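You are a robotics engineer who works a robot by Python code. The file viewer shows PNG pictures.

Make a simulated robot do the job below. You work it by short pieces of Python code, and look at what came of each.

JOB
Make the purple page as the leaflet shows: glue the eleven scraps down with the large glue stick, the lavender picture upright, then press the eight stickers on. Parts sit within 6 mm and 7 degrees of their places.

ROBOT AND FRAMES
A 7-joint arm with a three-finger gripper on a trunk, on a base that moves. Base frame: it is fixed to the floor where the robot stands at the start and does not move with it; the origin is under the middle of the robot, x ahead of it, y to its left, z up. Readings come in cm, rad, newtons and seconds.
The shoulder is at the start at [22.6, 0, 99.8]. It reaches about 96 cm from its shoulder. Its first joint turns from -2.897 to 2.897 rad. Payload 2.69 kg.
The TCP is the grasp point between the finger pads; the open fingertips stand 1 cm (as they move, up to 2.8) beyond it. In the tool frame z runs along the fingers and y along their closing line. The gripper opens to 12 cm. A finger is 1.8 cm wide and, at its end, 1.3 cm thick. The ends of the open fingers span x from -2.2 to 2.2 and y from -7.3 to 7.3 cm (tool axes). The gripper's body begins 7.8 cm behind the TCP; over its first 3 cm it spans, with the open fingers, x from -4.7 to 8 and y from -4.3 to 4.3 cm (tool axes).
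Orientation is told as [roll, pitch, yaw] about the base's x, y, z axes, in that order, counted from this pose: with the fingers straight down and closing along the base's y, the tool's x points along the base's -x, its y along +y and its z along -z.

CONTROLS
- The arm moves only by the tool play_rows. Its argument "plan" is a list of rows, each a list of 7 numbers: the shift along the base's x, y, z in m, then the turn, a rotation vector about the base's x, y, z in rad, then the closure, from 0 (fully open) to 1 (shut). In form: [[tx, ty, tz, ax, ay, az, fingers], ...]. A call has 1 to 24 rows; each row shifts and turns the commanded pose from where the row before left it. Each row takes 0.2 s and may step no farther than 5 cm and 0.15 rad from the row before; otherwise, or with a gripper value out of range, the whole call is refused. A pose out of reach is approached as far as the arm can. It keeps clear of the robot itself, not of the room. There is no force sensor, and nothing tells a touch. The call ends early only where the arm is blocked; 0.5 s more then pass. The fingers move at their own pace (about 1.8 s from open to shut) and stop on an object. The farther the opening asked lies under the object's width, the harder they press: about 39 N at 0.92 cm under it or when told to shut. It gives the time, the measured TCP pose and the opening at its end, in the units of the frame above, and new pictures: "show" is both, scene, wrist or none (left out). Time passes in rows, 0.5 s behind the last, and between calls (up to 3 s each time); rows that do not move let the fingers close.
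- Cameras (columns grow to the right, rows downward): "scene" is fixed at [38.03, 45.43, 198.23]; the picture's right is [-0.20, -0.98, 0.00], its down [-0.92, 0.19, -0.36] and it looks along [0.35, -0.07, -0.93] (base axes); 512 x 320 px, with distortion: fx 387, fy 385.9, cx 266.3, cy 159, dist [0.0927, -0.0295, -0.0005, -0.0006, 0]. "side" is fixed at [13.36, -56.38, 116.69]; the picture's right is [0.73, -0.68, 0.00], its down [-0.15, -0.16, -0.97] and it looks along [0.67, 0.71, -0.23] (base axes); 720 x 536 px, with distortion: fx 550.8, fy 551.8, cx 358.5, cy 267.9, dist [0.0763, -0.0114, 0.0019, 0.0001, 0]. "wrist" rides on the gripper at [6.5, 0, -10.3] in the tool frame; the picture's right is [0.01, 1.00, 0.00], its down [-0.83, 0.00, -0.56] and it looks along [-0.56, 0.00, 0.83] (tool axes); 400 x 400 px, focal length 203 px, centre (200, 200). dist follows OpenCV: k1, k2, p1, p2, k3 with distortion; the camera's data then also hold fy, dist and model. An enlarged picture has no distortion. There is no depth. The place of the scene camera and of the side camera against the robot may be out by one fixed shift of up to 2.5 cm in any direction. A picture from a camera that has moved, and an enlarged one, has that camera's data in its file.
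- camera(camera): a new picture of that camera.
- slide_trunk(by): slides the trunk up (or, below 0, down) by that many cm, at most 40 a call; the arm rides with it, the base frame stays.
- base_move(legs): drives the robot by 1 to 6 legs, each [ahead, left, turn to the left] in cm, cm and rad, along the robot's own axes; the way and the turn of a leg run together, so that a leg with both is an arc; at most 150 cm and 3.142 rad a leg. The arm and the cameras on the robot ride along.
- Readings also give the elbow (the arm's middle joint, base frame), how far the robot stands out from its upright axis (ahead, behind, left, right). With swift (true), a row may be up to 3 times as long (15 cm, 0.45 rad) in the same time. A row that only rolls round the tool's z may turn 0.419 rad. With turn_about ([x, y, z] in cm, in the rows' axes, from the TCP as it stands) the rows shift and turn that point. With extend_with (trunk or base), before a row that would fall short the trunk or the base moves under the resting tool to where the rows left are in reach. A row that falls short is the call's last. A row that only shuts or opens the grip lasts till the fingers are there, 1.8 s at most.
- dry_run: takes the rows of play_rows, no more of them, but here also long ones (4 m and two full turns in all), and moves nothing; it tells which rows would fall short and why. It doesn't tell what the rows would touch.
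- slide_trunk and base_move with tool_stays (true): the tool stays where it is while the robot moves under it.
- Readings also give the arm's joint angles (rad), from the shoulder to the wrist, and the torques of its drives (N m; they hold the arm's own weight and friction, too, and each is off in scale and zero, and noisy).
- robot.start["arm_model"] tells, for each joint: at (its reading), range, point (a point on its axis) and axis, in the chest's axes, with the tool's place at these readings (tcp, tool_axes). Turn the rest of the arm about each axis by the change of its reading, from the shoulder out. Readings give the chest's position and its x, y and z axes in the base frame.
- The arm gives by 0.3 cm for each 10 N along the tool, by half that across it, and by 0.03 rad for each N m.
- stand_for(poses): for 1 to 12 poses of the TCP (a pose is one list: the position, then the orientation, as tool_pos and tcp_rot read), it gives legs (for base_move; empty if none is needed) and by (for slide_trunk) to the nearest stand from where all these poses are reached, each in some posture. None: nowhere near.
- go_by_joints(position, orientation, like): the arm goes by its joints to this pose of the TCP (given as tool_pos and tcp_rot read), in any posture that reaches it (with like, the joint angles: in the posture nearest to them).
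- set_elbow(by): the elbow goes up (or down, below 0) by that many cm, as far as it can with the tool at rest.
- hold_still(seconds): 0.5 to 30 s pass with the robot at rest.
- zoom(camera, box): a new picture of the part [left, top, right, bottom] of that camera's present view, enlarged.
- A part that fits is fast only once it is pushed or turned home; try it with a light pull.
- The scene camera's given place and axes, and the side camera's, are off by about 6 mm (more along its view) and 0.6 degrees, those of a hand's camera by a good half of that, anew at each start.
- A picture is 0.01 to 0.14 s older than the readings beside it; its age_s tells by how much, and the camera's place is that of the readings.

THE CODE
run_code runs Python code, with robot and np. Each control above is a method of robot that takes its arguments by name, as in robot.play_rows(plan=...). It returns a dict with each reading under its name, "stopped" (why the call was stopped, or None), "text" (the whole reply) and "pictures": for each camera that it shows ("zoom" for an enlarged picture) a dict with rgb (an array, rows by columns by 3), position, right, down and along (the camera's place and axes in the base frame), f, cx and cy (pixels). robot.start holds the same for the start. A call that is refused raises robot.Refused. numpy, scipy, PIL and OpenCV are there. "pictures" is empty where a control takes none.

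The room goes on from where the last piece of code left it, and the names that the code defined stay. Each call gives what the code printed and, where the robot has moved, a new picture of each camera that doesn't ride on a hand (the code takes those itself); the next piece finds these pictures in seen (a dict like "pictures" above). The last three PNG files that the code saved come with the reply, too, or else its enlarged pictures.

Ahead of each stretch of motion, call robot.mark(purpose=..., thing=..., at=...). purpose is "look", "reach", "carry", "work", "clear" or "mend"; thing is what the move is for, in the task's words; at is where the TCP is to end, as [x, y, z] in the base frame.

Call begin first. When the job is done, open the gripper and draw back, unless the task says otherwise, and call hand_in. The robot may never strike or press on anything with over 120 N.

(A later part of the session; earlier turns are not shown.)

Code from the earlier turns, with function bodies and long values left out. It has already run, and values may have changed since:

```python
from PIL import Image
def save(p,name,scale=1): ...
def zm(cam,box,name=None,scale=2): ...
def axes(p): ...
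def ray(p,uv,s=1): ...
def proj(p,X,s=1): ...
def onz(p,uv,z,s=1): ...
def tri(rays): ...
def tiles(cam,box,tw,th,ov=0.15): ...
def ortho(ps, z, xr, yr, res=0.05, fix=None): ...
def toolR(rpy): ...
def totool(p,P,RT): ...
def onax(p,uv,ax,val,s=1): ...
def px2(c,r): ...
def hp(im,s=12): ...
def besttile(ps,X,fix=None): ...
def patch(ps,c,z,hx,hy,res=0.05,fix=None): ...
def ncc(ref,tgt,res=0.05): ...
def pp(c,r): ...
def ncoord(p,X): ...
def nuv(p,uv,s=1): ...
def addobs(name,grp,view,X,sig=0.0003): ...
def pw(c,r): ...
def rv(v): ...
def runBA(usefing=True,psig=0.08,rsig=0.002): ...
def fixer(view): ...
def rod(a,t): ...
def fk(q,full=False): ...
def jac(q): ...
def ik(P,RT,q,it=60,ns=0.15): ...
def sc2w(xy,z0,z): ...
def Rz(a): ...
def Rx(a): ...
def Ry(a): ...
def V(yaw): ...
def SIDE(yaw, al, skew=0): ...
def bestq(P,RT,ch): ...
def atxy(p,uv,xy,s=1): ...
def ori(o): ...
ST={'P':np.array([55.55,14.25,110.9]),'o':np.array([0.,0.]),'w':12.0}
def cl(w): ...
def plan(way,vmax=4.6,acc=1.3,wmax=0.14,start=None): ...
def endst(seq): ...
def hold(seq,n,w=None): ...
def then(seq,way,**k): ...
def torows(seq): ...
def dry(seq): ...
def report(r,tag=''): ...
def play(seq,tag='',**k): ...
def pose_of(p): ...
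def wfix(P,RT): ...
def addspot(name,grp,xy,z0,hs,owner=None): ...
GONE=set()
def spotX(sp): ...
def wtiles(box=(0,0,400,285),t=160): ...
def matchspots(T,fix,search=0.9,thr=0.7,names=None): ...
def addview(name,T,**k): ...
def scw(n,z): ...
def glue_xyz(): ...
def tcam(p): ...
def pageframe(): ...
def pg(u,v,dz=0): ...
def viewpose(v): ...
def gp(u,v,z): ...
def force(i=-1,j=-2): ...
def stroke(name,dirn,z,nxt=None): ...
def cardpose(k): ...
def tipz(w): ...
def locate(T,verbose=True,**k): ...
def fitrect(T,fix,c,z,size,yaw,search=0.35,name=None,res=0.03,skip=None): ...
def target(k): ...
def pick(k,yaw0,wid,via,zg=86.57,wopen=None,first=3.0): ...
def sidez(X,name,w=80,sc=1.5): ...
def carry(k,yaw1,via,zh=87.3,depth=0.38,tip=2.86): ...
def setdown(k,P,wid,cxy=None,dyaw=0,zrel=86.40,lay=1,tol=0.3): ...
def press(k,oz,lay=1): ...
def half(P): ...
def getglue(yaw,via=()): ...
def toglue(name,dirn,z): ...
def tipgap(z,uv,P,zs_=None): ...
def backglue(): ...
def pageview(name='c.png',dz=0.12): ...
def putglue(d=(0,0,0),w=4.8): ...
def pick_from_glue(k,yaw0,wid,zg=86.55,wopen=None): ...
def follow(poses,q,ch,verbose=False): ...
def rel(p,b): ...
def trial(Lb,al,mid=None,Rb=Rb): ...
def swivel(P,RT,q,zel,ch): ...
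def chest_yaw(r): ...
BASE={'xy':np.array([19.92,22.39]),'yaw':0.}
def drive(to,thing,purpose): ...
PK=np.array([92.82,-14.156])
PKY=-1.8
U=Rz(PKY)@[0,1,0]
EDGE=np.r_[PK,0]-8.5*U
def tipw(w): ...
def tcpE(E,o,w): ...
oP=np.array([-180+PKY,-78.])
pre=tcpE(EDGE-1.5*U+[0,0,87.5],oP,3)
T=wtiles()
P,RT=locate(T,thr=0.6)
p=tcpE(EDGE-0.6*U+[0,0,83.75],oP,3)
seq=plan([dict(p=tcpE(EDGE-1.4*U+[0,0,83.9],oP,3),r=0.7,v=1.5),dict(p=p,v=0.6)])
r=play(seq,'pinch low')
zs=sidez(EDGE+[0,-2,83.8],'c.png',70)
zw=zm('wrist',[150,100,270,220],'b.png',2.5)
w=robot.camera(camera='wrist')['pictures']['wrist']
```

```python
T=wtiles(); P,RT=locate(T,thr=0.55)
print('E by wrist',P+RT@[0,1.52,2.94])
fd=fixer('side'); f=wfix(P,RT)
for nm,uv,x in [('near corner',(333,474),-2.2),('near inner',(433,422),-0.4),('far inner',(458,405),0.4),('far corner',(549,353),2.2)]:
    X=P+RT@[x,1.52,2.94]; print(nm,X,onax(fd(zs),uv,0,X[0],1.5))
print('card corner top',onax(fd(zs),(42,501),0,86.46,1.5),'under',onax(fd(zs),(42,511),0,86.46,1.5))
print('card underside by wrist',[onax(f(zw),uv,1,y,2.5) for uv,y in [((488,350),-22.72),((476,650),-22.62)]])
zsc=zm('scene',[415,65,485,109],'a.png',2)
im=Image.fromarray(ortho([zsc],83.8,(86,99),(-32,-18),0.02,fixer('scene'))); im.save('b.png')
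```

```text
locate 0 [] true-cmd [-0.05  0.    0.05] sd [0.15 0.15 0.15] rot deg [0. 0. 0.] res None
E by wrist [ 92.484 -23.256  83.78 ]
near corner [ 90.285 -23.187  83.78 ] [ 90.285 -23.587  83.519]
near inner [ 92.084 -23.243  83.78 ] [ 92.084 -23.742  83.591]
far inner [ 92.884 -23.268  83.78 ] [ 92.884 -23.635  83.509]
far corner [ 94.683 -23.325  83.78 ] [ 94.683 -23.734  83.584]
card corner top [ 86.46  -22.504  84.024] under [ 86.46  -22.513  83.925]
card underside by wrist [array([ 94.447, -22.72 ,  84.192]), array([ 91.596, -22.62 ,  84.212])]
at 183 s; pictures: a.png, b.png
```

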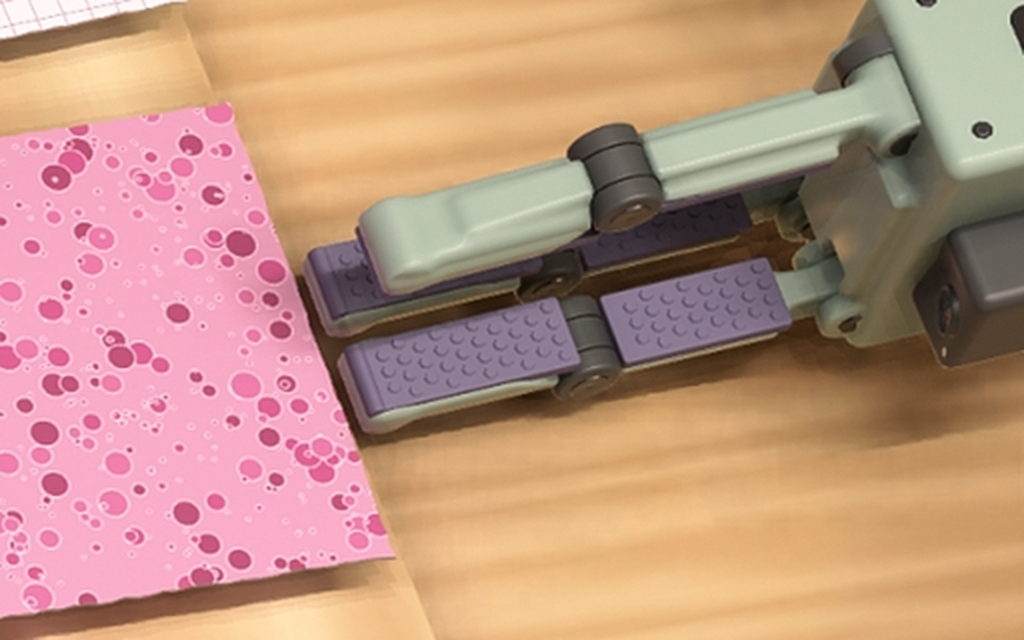

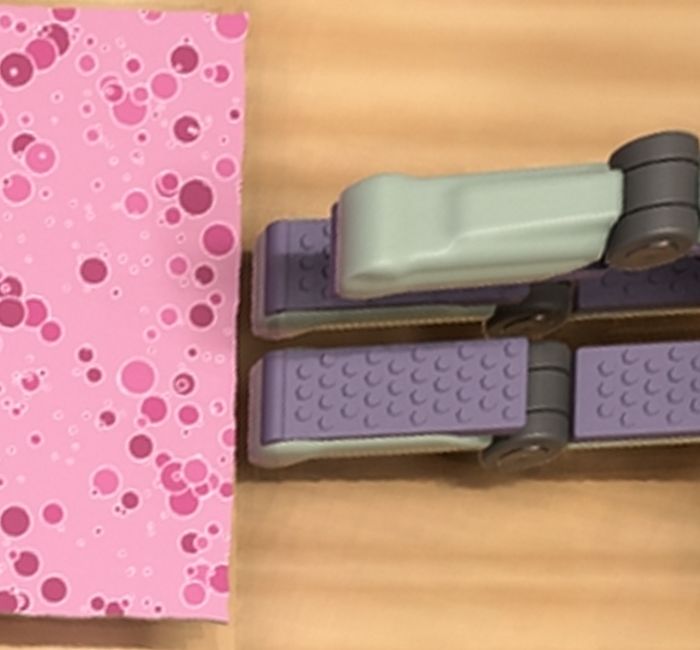

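```python
p=ST['P']+2.0*U+[0,0,0.12]
seq=plan([dict(p=ST['P']+0.4*U+[0,0,0.12],r=0.2,v=0.4),dict(p=p,v=0.45)])
robot.mark(purpose='reach',thing='pink scrap',at=p.tolist())
r=play(seq,'pinch in')
zs=sidez(EDGE+[0,-1,83.8],'c.png',70)
zw=zm('wrist',[150,100,270,220],'b.png',2.5)
zsc=zm('scene',[415,65,485,109],None)
Image.fromarray(ortho([zsc],83.9,(86,99),(-32,-18),0.02,fixer('scene'))).save('a.png')
```

```text
pinch in t 184.5 cmd [ 92.52 -23.82  85.95] [-181.8  -78. ] err [-0.04 -0.14  0.19] rot [-0.001 -0.004  0.006] w 3.04 stopped None
    q [ 1.21  1.73 -2.14  1.08  0.15  1.7  -0.45] elbow [59.94, -35.3, 104.0] tau [1.25, 21.21, 7.37, -2.82, 1.41, 0.81, 0.06] cmd-fk [34.63 -2.32 99.55] trunk [-57.5, 3.8]
at 185 s; pictures: scene, side, c.png, b.png, a.png
```

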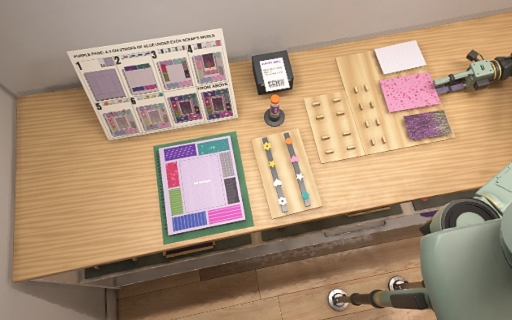

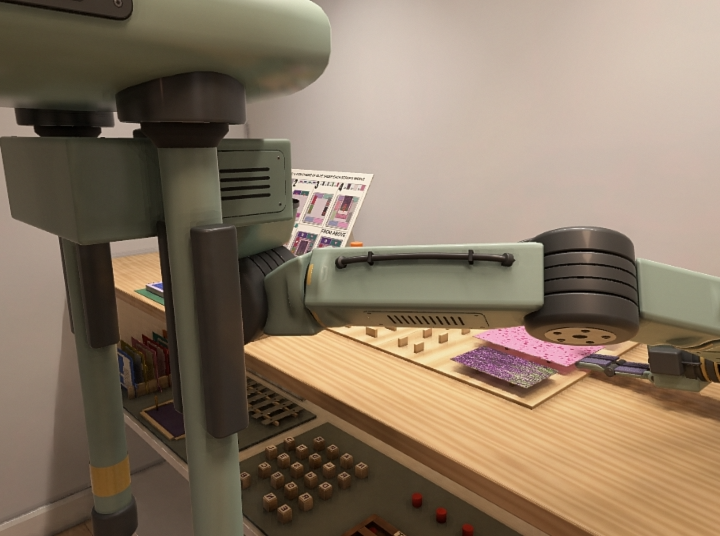

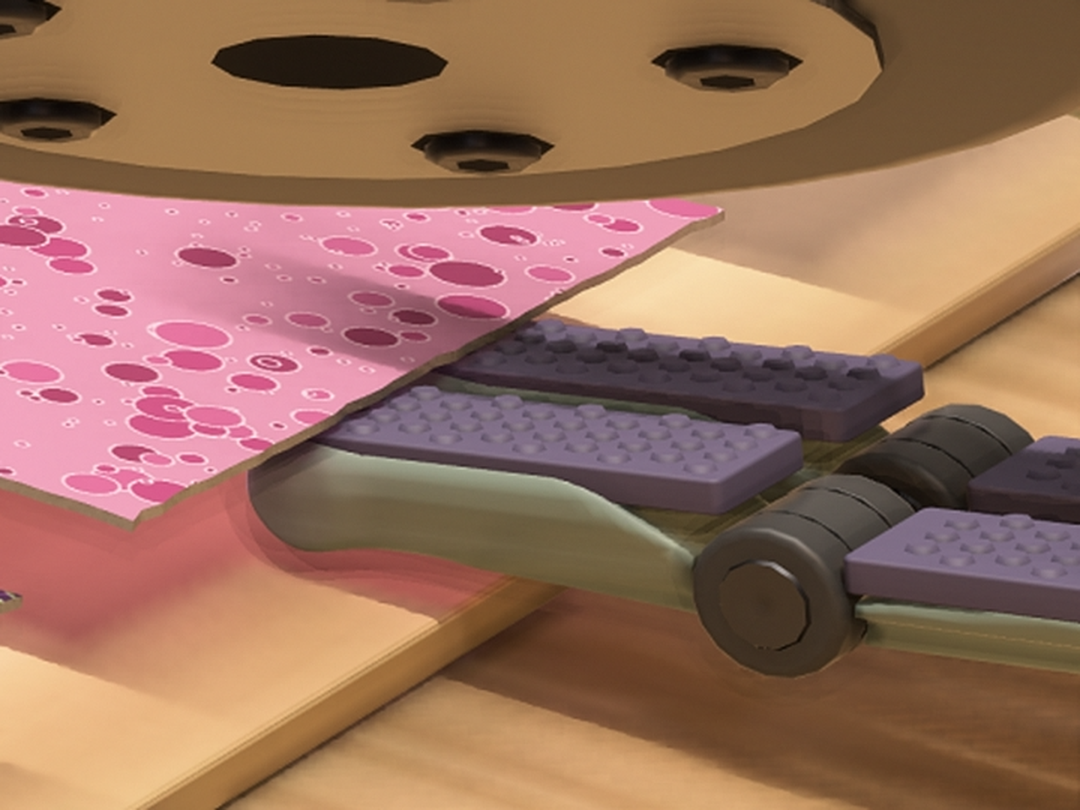

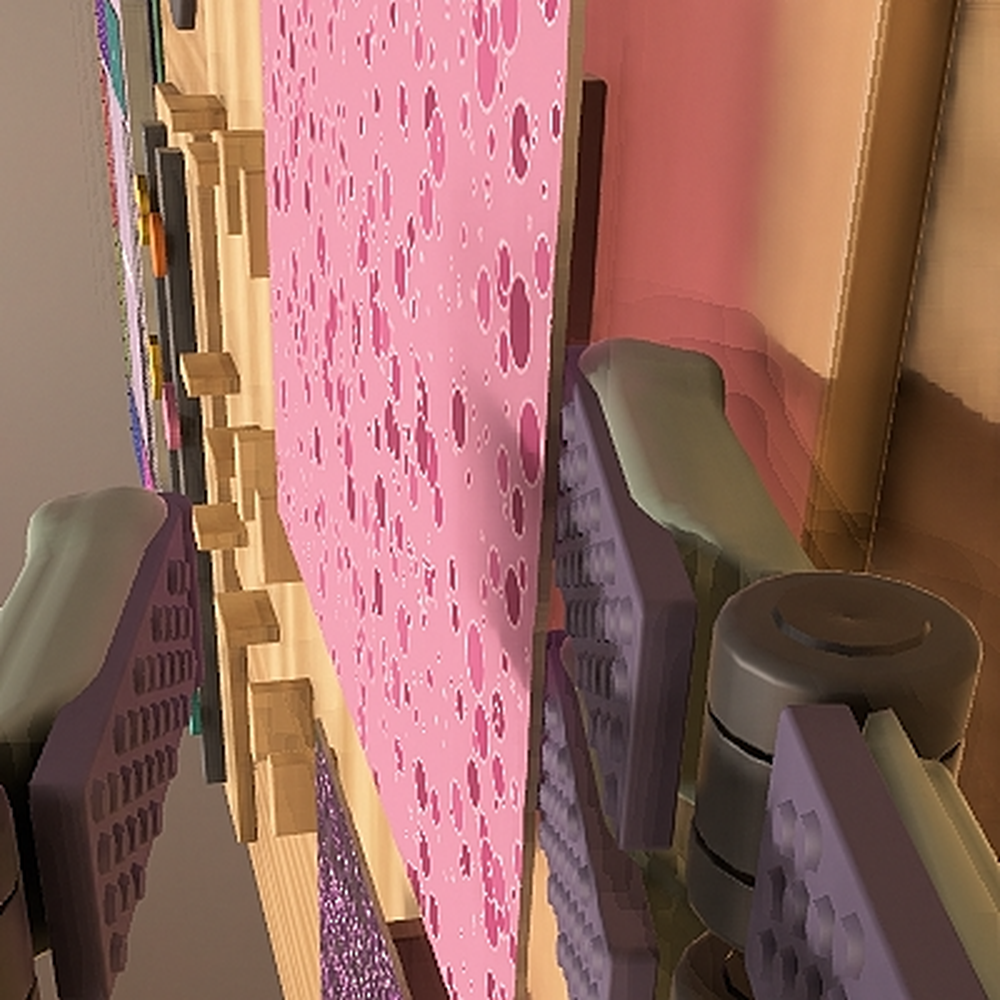

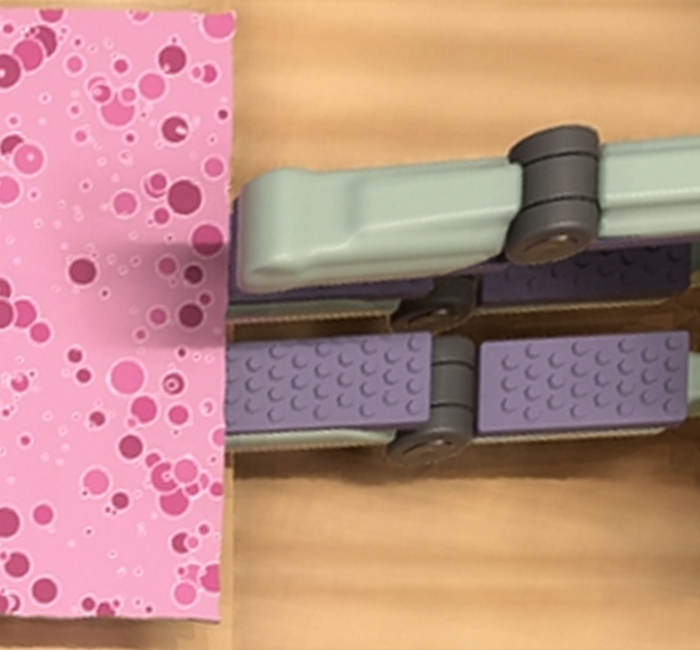

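```python
p=ST['P']+[0,0,1.1]
robot.mark(purpose='reach',thing='pink scrap',at=p.tolist())
seq=plan([dict(p=p,v=0.5)]); seq=hold(seq,1,0.0); seq=hold(seq,1,0.0)
r=play(seq,'pinch close')
zs=sidez(EDGE+[0,3,85],'c.png',130)
zw=zm('wrist',[130,90,270,230],'b.png',2.5)
zsc=zm('scene',[375,55,470,115],'a.png',2)
```

```text
pinch close t 186.3 cmd [ 92.52 -23.82  87.05] [-181.8  -78. ] err [ 0.03 -0.13  0.19] rot [-0.001 -0.002  0.006] w 0.15 stopped None
    q [ 1.22  1.75 -2.12  1.09  0.16  1.7  -0.43] elbow [59.89, -34.96, 104.25] tau [0.78, 20.89, 7.45, -2.91, 1.42, 0.83, 0.04] cmd-fk [34.63 -2.3  99.53] trunk [-57.5, 3.8]
at 186 s; pictures: scene, side, c.png, b.png, a.png
```

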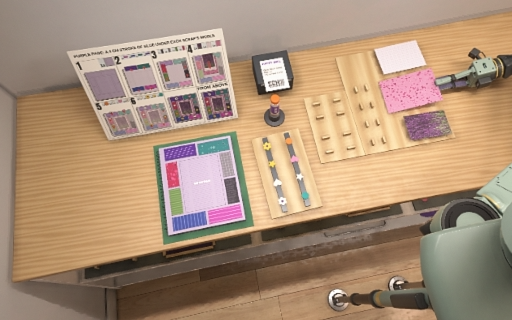

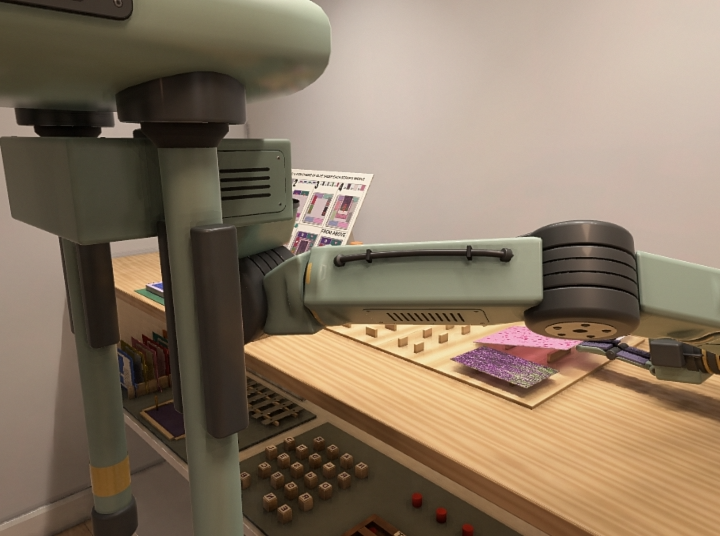

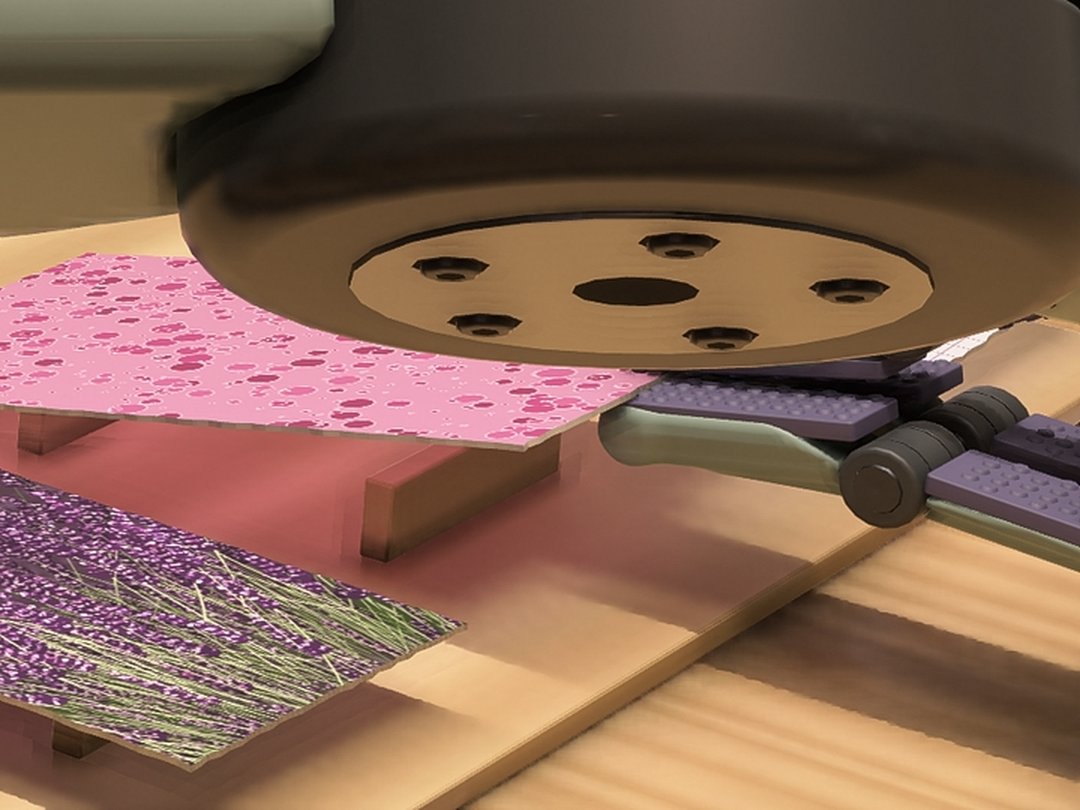

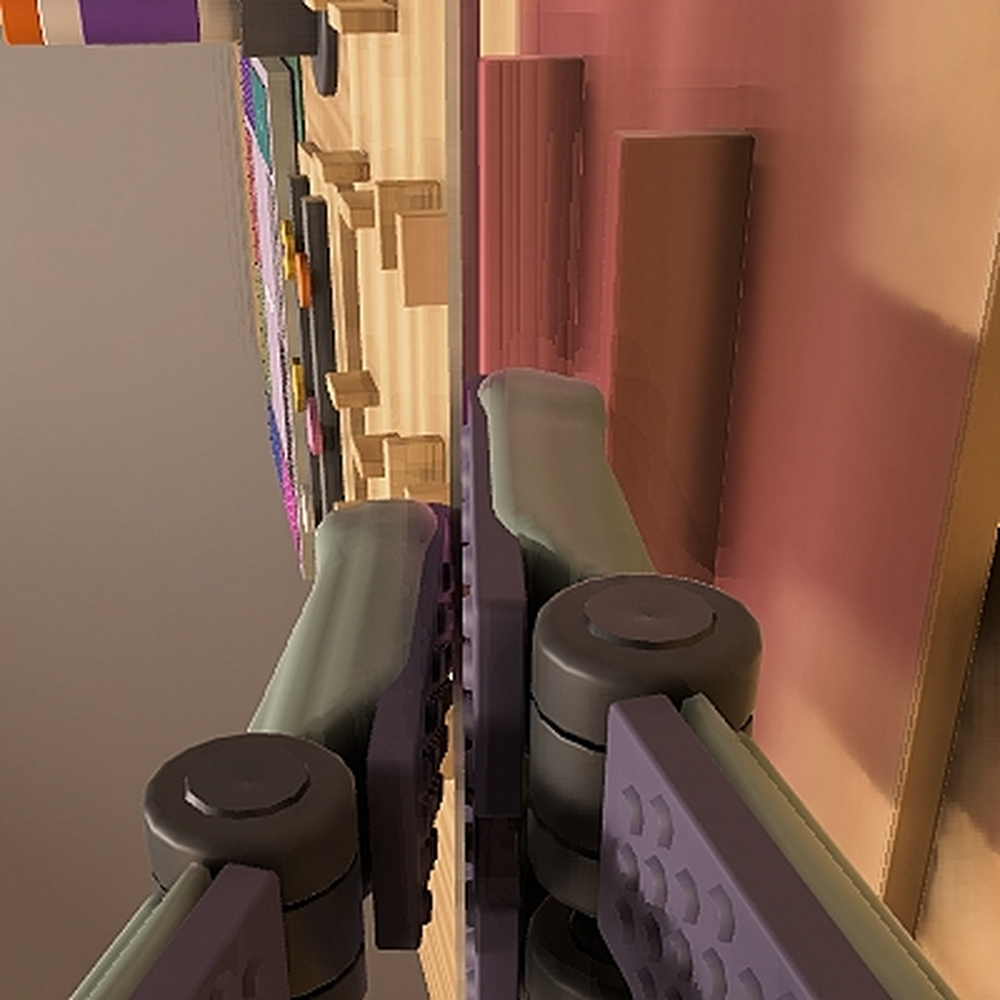

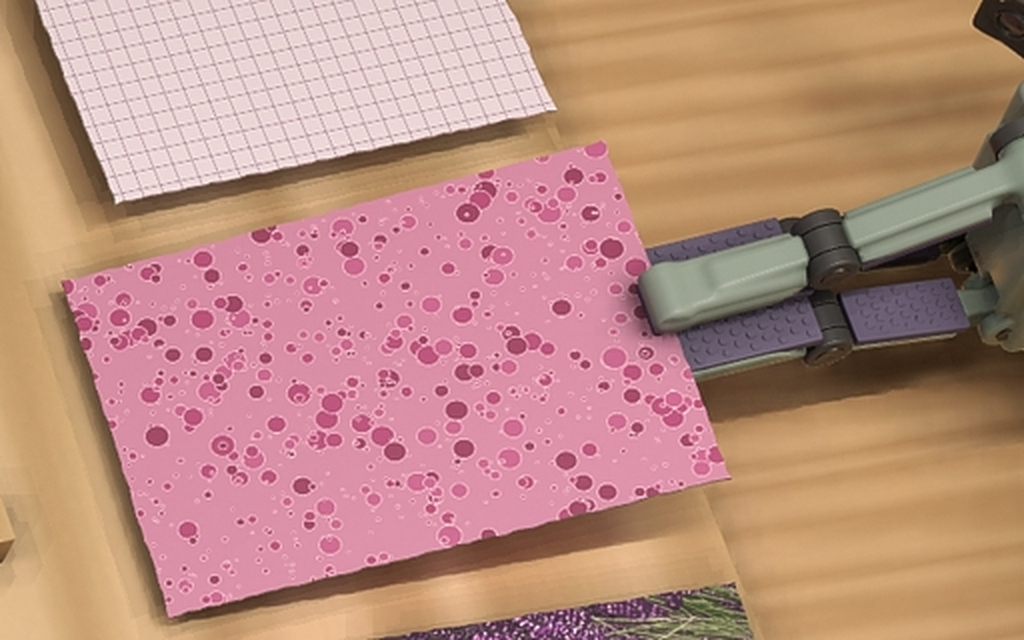

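```python
def onplane(p,uv,P0_,n,s=1):
    o,d=ray(p,uv,s); return o+d*np.dot(P0_-o,n)/np.dot(d,n)
Pt=ST['P']+[0,-0.3,0.1]; Rt=ori(ST['o'])
cs=np.array([onplane(fixer('scene')(zsc),uv,Pt-0.06*Rt[:,1],Rt[:,1],2) for uv in[(605,141),(731,478),(168,617),(62,281)]])
print(cs,(cs-Pt)@Rt,np.linalg.norm(cs-np.roll(cs,1,0),axis=1),sep='\n')
p=ST['P']+[0,0,6.5]
robot.mark(purpose='carry',thing='pink scrap',at=p.tolist())
seq=plan([dict(p=p,v=2.0,o=ST['o']+[0,-3])]); dry(seq)
r=play(seq,'pink up')
zw2=zm('wrist',[130,90,270,230],'b.png',2.5)
zsc2=zm('scene',[380,50,475,110],'a.png',2)
```

```text
[[ 98.545 -22.249  86.773]
 [ 86.429 -21.896  86.779]
 [ 86.875  -5.324  83.255]
 [ 99.015  -5.679  83.25 ]]
[[ 5.967 -0.06   2.087]
 [-6.154 -0.06   2.059]
 [-6.229 -0.06  19.007]
 [ 5.916 -0.06  19.035]]
[16.948 12.121 16.948 12.145]
5 rows; max step 1.75 0.014
every row is in reach
pink up t 187.8 cmd [ 92.52 -23.82  93.55] [-181.8  -81. ] err [ 0.01 -0.08  0.3 ] rot [-0.003 -0.01   0.003] w 0.15 stopped None
    q [ 1.24  1.82 -2.07  1.11  0.24  1.74 -0.36] elbow [59.03, -35.16, 107.26] tau [1.88, 20.46, 7.38, -2.96, 1.52, 0.72, 0.02] cmd-fk [34.56 -2.48 99.51] trunk [-57.5, 3.8]
at 188 s; pictures: scene, side, b.png, a.png
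```

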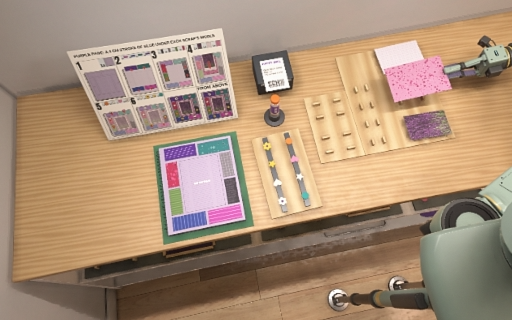

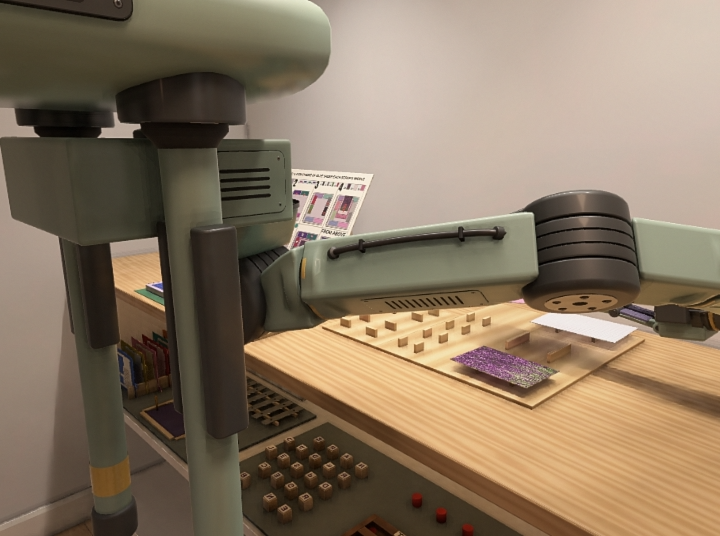

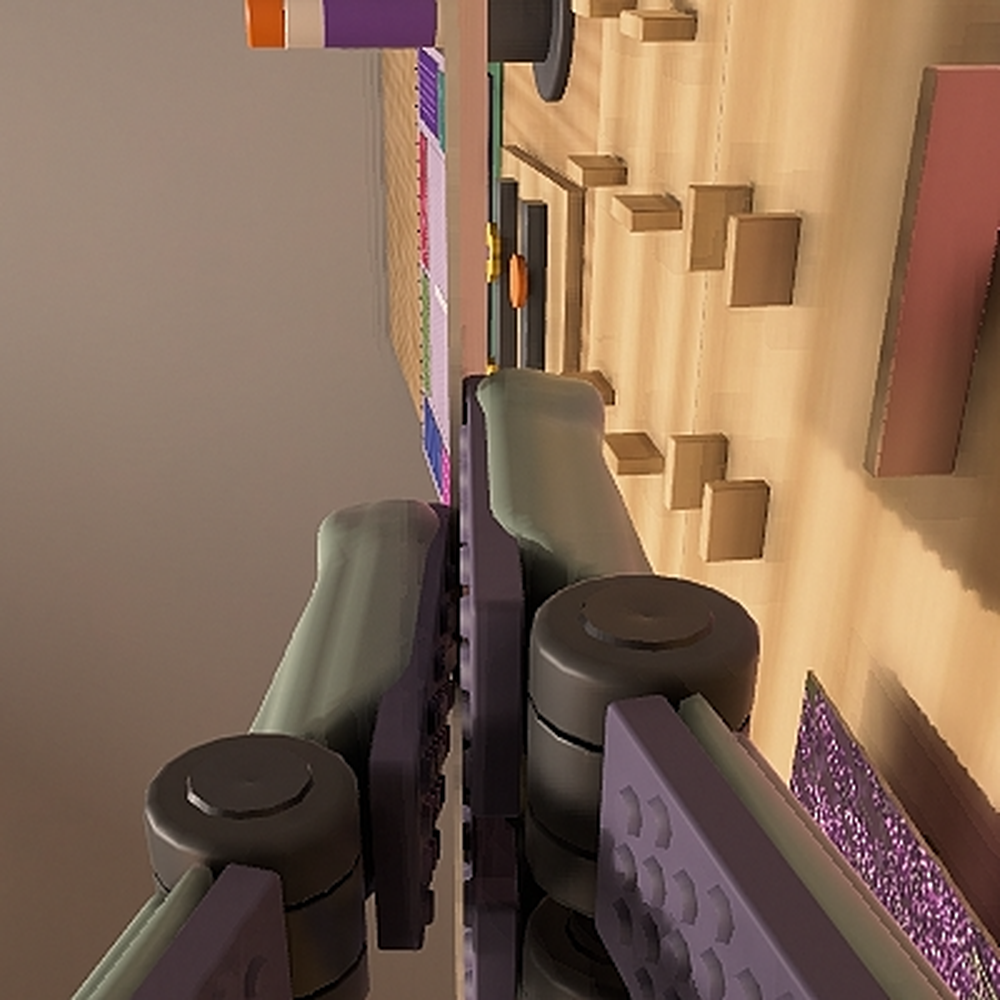

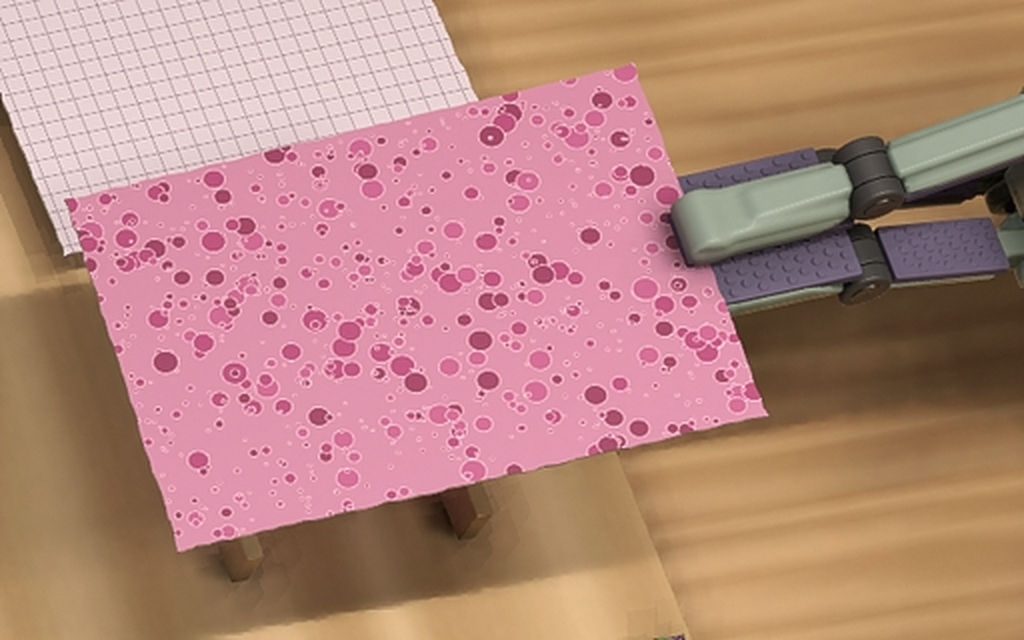

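```python
GONE.add('pink')
Xk,ywk,szk=target('pink')
def laypose(al,h,dx=0):   # TCP that puts the card's far lower edge h above its place
    o=np.array([ywk-270,al-90.]); return Xk+[8.5+dx,0,h]-ori(o)@np.array([-0.12,0.06+0.2,19.05]),o
print(laypose(12,0))
def swing(shift,al,mid,zmid=94):
    st=dict(ST); st['P']=ST['P']+shift
    b,o=laypose(al,1.2); a=st['P']
    seq=plan([dict(p=(a+b)/2*[1,1,0]+[0,0,zmid],r=10,o=((st['o'][0]+o[0])/2,mid-90)),dict(p=b+[0,0,2.5],r=2.2,o=o),dict(p=b,v=1.5)],start=st)
    return seq
def drytext(seq,shift=np.zeros(3)):
    return robot.dry_run(plan=torows([(p-shift,o,w) for p,o,w in seq])[:24])['text'][:150]
for L in [(-12,38),(-9,36)]:
    shift=np.r_[np.array(L)-BASE['xy'],0]
    for mid in (0,5,10,15,20):
        seq=swing(shift,12,mid)
        ext=[(*laypose(12,0),0),(laypose(12,0)[0]+[1,0,1],np.array([-270,-50.]),3),(Xk+[-4,0,6],np.array([-270,-15.]),3),(Xk+[0,0,2.8],np.array([-270,0.]),3)]
        print(L,mid,len(seq),drytext(seq+ext,shift))
```

```text
(array([65.554, 57.81 , 87.512]), array([-269.975,  -78.   ]))
(-12, 38) 0 15 every row is in reach
(-12, 38) 5 15 every row is in reach
(-12, 38) 10 15 every row is in reach
(-12, 38) 15 15 every row is in reach
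(-12, 38) 20 15 every row is in reach
(-9, 36) 0 15 every row is in reach
(-9, 36) 5 15 every row is in reach
(-9, 36) 10 15 every row is in reach
(-9, 36) 15 15 every row is in reach
(-9, 36) 20 15 every row is in reach
at 188 s; pictures: scene, side
```

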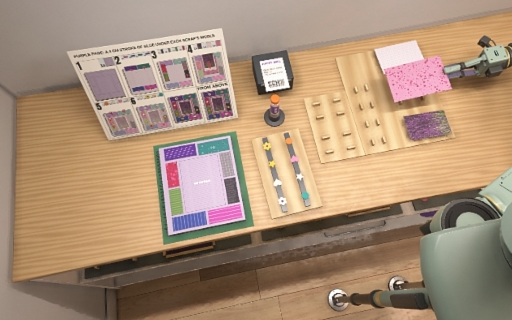

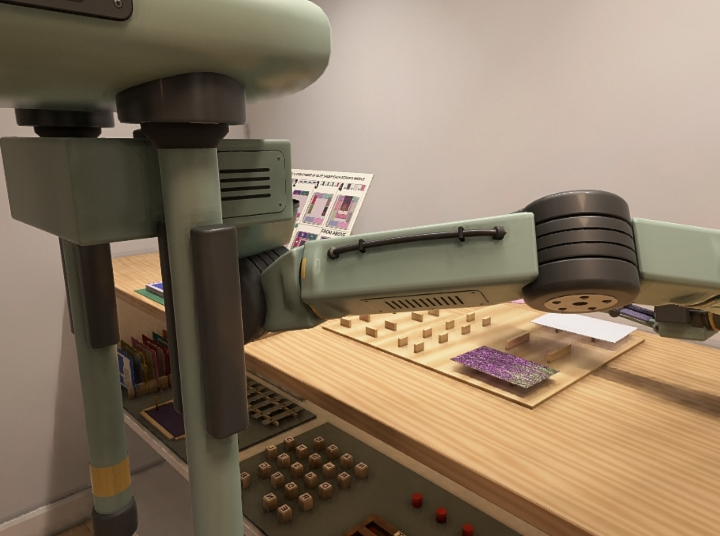

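```python
r=drive((-11,38),'pink scrap','carry')
seq=swing(np.zeros(3),12,11)
ext=[(*laypose(12,0),0),(laypose(12,0)[0]+[1,0,1],np.array([-270,-50.]),3),(Xk+[-4,0,6],np.array([-270,-15.]),3),(Xk+[0,0,2.8],np.array([-270,0.]),3)]
t=drytext(seq+ext); print(t)
print('lowest card corner',min((p+ori(o)@[x,0.3,19.05])[2] for p,o,w in seq[:-3] for x in(-6.2,6)))
if t.startswith('every'):
    robot.mark(purpose='carry',thing='pink scrap',at=seq[-1][0].tolist())
    r=play(seq,'pink over')
    zsc3=zm('scene',[150,135,260,235],'a.png',2)
    zw3=zm('wrist',[100,20,330,250],'b.png',2.5)
    zs=sidez(Xk,'c.png',120)
```

```text
time_s: 191.7
tool_pos: [59.47, 16.69, 93.73]
tcp_rot: [-1.412, 0.009, 3.102]
gripper_width: 0.15
joint angles: [1.239, 1.82, -2.072, 1.11, 0.243, 1.74, -0.358]
joint torques: [1.45, 20.94, 7.38, -2.58, 1.52, 0.66, 0.07]
elbow: [25.98, 5.63, 107.21]
trunk travel left (down, up): [-57.4, 3.9]
robot x, y, heading: [-10.81, 38.22, 0.0]
stands out: [78.8, 30.6, 30.6, 49.1]
chest position: [1.71, 38.28, 99.74]
chest axes: [[1.0, -0.004, 0.0001], [0.004, 1.0, -0.0001], [-0.0001, 0.0001, 1.0]]
moved tool [-33.002  40.598  -0.048] chest [-32.89  40.84  -0.03] yaw -0.4755522292053529
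base t 191.7 cmd [59.51 16.78 93.55] [-182.3  -81. ] err [-0.04 -0.09  0.18] rot [-0.002 -0.009  0.   ] w 0.15 stopped None
    q [ 1.24  1.82 -2.07  1.11  0.24  1.74 -0.36] elbow [25.98, 5.63, 107.21] tau [1.45, 20.94, 7.38, -2.58, 1.52, 0.66, 0.07] cmd-fk [ 1.59 38.15 99.54] trunk [-57.4, 3.9]
every row is in reach
lowest card corner 87.49804170874971
pink over t 195.2 cmd [65.55 57.81 88.71] [-270.  -78.] err [ 0.05 -0.29  0.1 ] rot [-0.009 -0.001 -0.001] w 0.15 stopped None
    q [ 0.6   1.18 -1.58  2.26 -0.12 -1.67 -0.23] elbow [41.1, 22.14, 86.25] tau [0.99, 13.15, 8.48, 2.73, -1.57, 0.6, 0.07] cmd-fk [ 1.71 38.27 99.79] trunk [-57.4, 3.9]
at 195 s; pictures: scene, side, a.png, b.png, c.png
```

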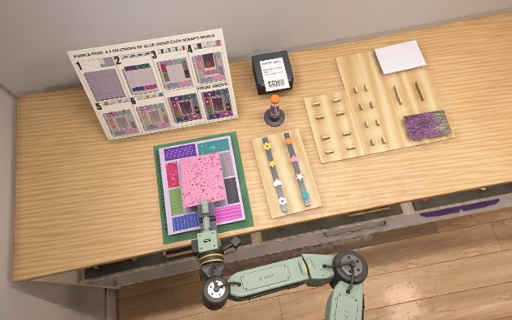

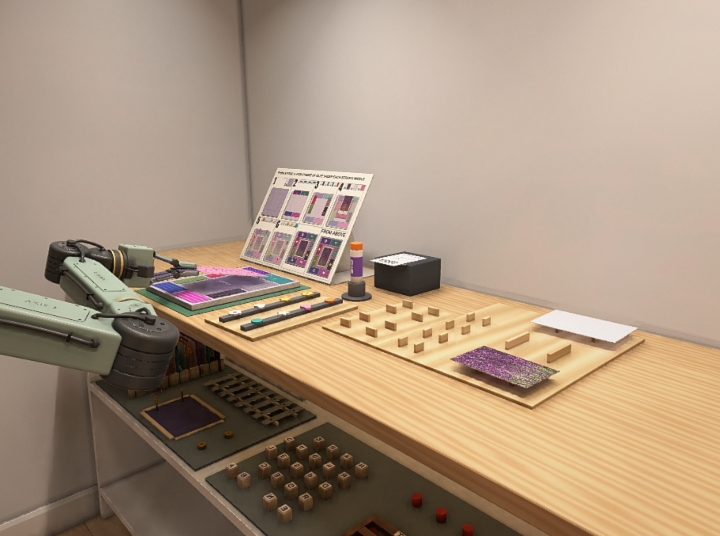

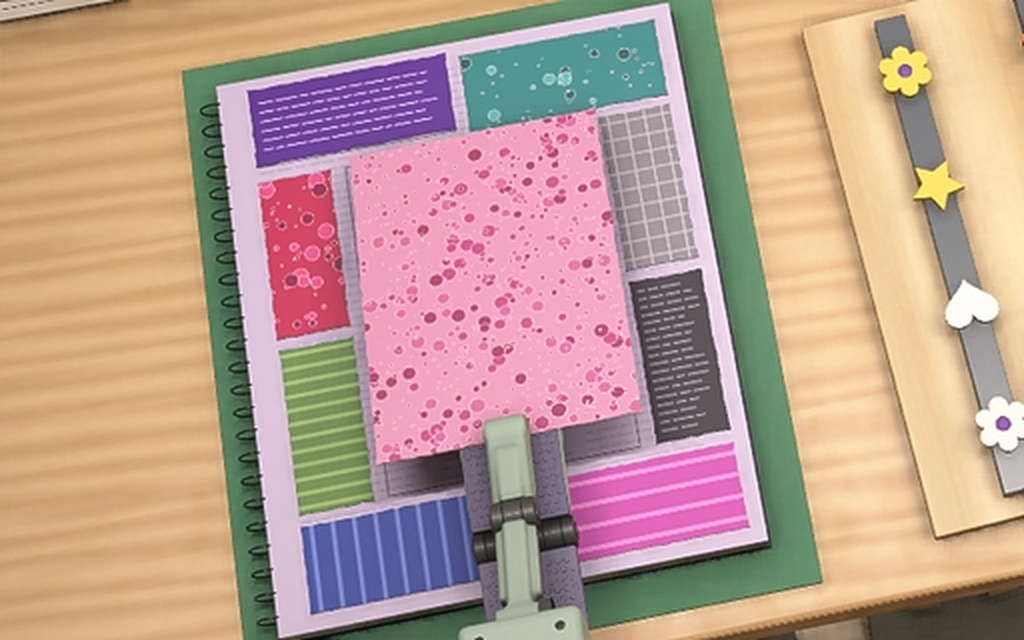

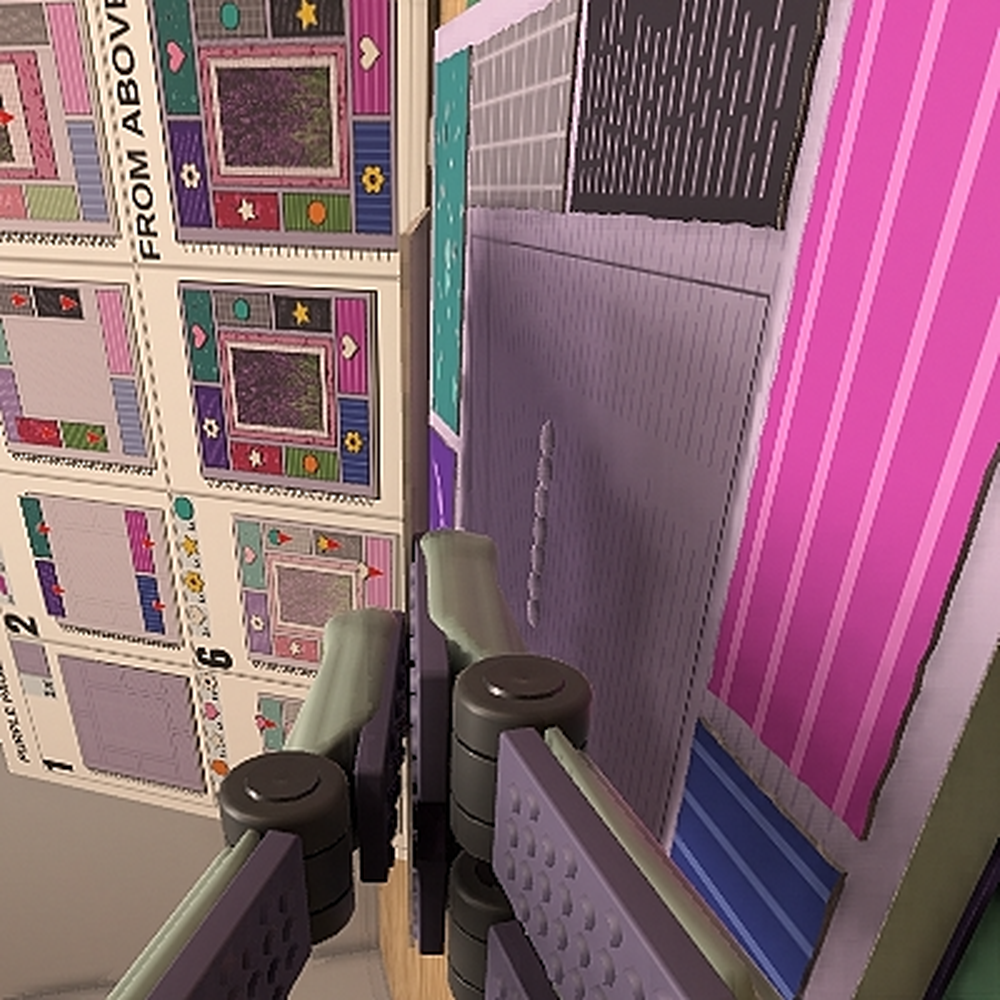

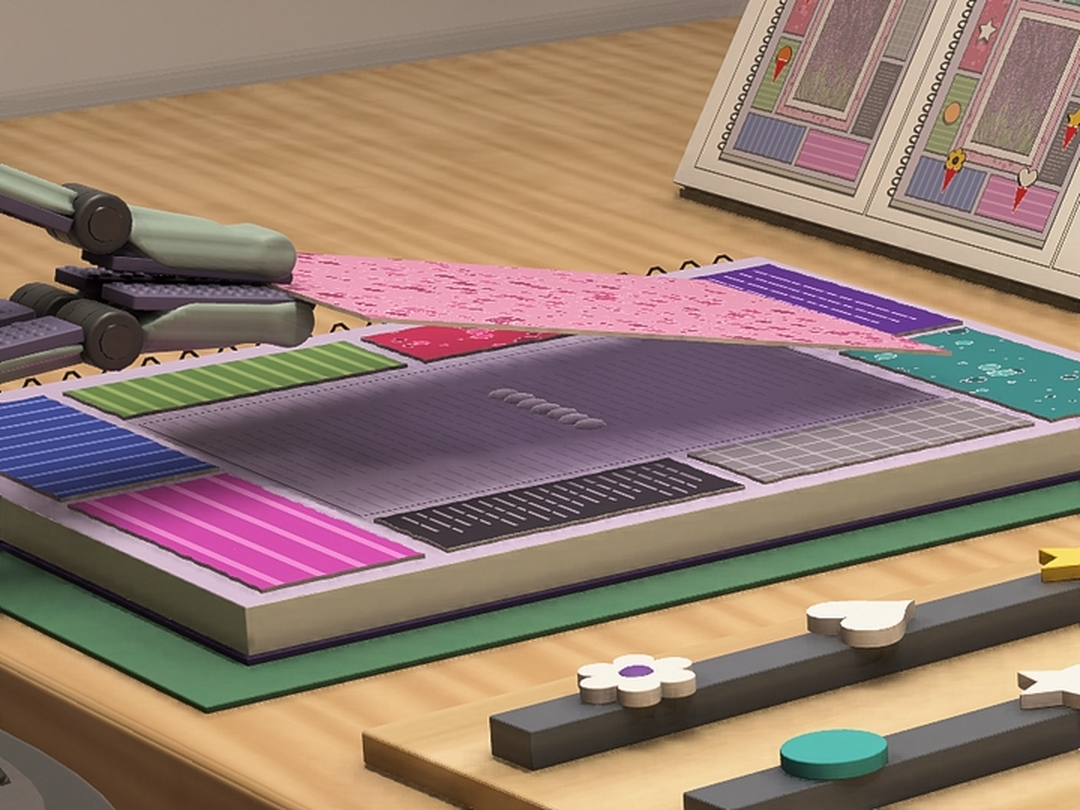

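```python
fs=fixer('scene'); fd=fixer('side')
FR,e1=tri([ray(fs(zsc3),(595,110),2),ray(fd(zs),(951,351),1.5)]); NR,e2=tri([ray(fs(zsc3),(640,410),2),ray(fd(zs),(368,318),1.5)])
print(FR,e1,NR,e2,np.linalg.norm(FR-NR),np.degrees(np.arcsin((NR[2]-FR[2])/17)))
FL=onz(fs(zsc3),(352,156),FR[2],2); NL=onz(fs(zsc3),(377,462),NR[2],2); print(FL,NL)
print('target',Xk,ywk,'far edge x',Xk[0]+8.5)
print('yaw',np.degrees(np.arctan2((FL+FR-NL-NR)[1],(FL+FR-NL-NR)[0])),'far mid',(FL+FR)/2,'near mid',(NL+NR)/2)
Image.fromarray(ortho([zsc3],FR[2],(78,90),(48,68),0.02,fs)).save('a.png')
```

```text
[84.013 51.306 84.664] [0.01, 0.01] [67.532 51.411 88.327] [0.06, 0.06] 16.883767616236376 12.44338168209159
[83.997 63.316 84.664] [67.576 63.421 88.327]
target [75.633 57.938 83.297] 0.02467940164839731 far edge x 84.13339864557723
yaw -0.3656715172011768 far mid [84.005 57.311 84.664] near mid [67.554 57.416 88.327]
at 195 s; pictures: a.png
```

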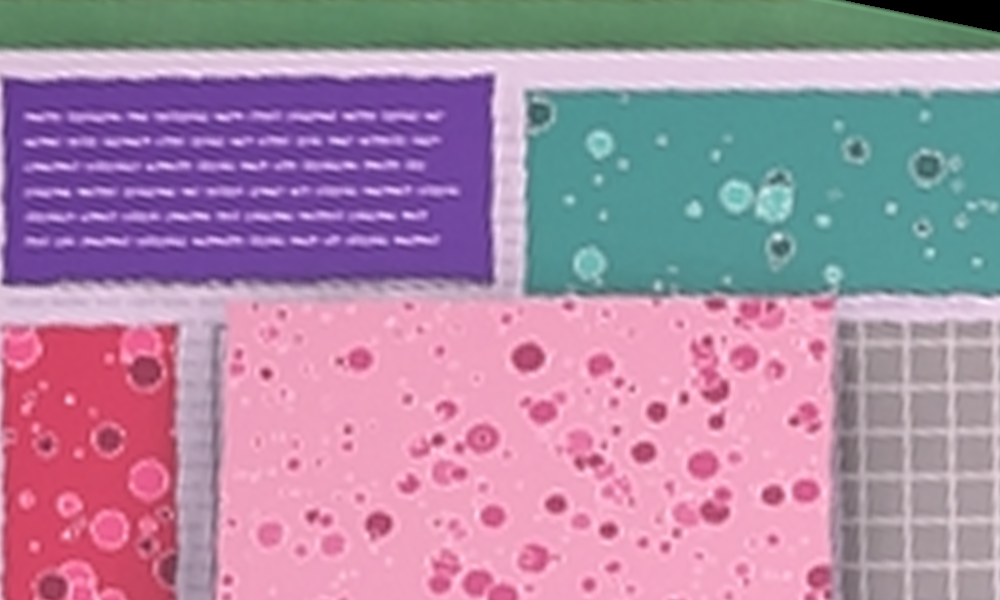

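```python
p=ST['P']+[0.03,0.48,-1.22]
robot.mark(purpose='carry',thing='pink scrap',at=p.tolist())
seq=plan([dict(p=ST['P']+[0.03,0.48,-0.5],r=0.4,o=ST['o']+[0.35,0],v=0.5),dict(p=p,v=0.35)])
r=play(seq,'pink far edge')
zsc3=zm('scene',[150,135,260,235],None)
zs=sidez(Xk,'c.png',120)
zw3=zm('wrist',[100,20,330,250],'b.png',2.5)
zsf=zm('scene',[165,140,250,193],None)
Image.fromarray(ortho([zsf],83.42,(78,90),(48,68),0.02,fs)).save('a.png')
```

```text
pink far edge t 196.3 cmd [65.58 58.29 87.49] [-269.6  -78. ] err [-0.06 -0.27  0.24] rot [-0.011 -0.002  0.003] w 0.15 stopped None
    q [ 0.6   1.19 -1.61  2.26 -0.13 -1.66 -0.21] elbow [41.37, 22.52, 85.99] tau [1.72, 12.79, 8.47, 2.98, -1.39, 0.51, -0.01] cmd-fk [ 1.79 38.25 99.41] trunk [-57.4, 3.9]
at 196 s; pictures: scene, side, c.png, b.png, a.png
```

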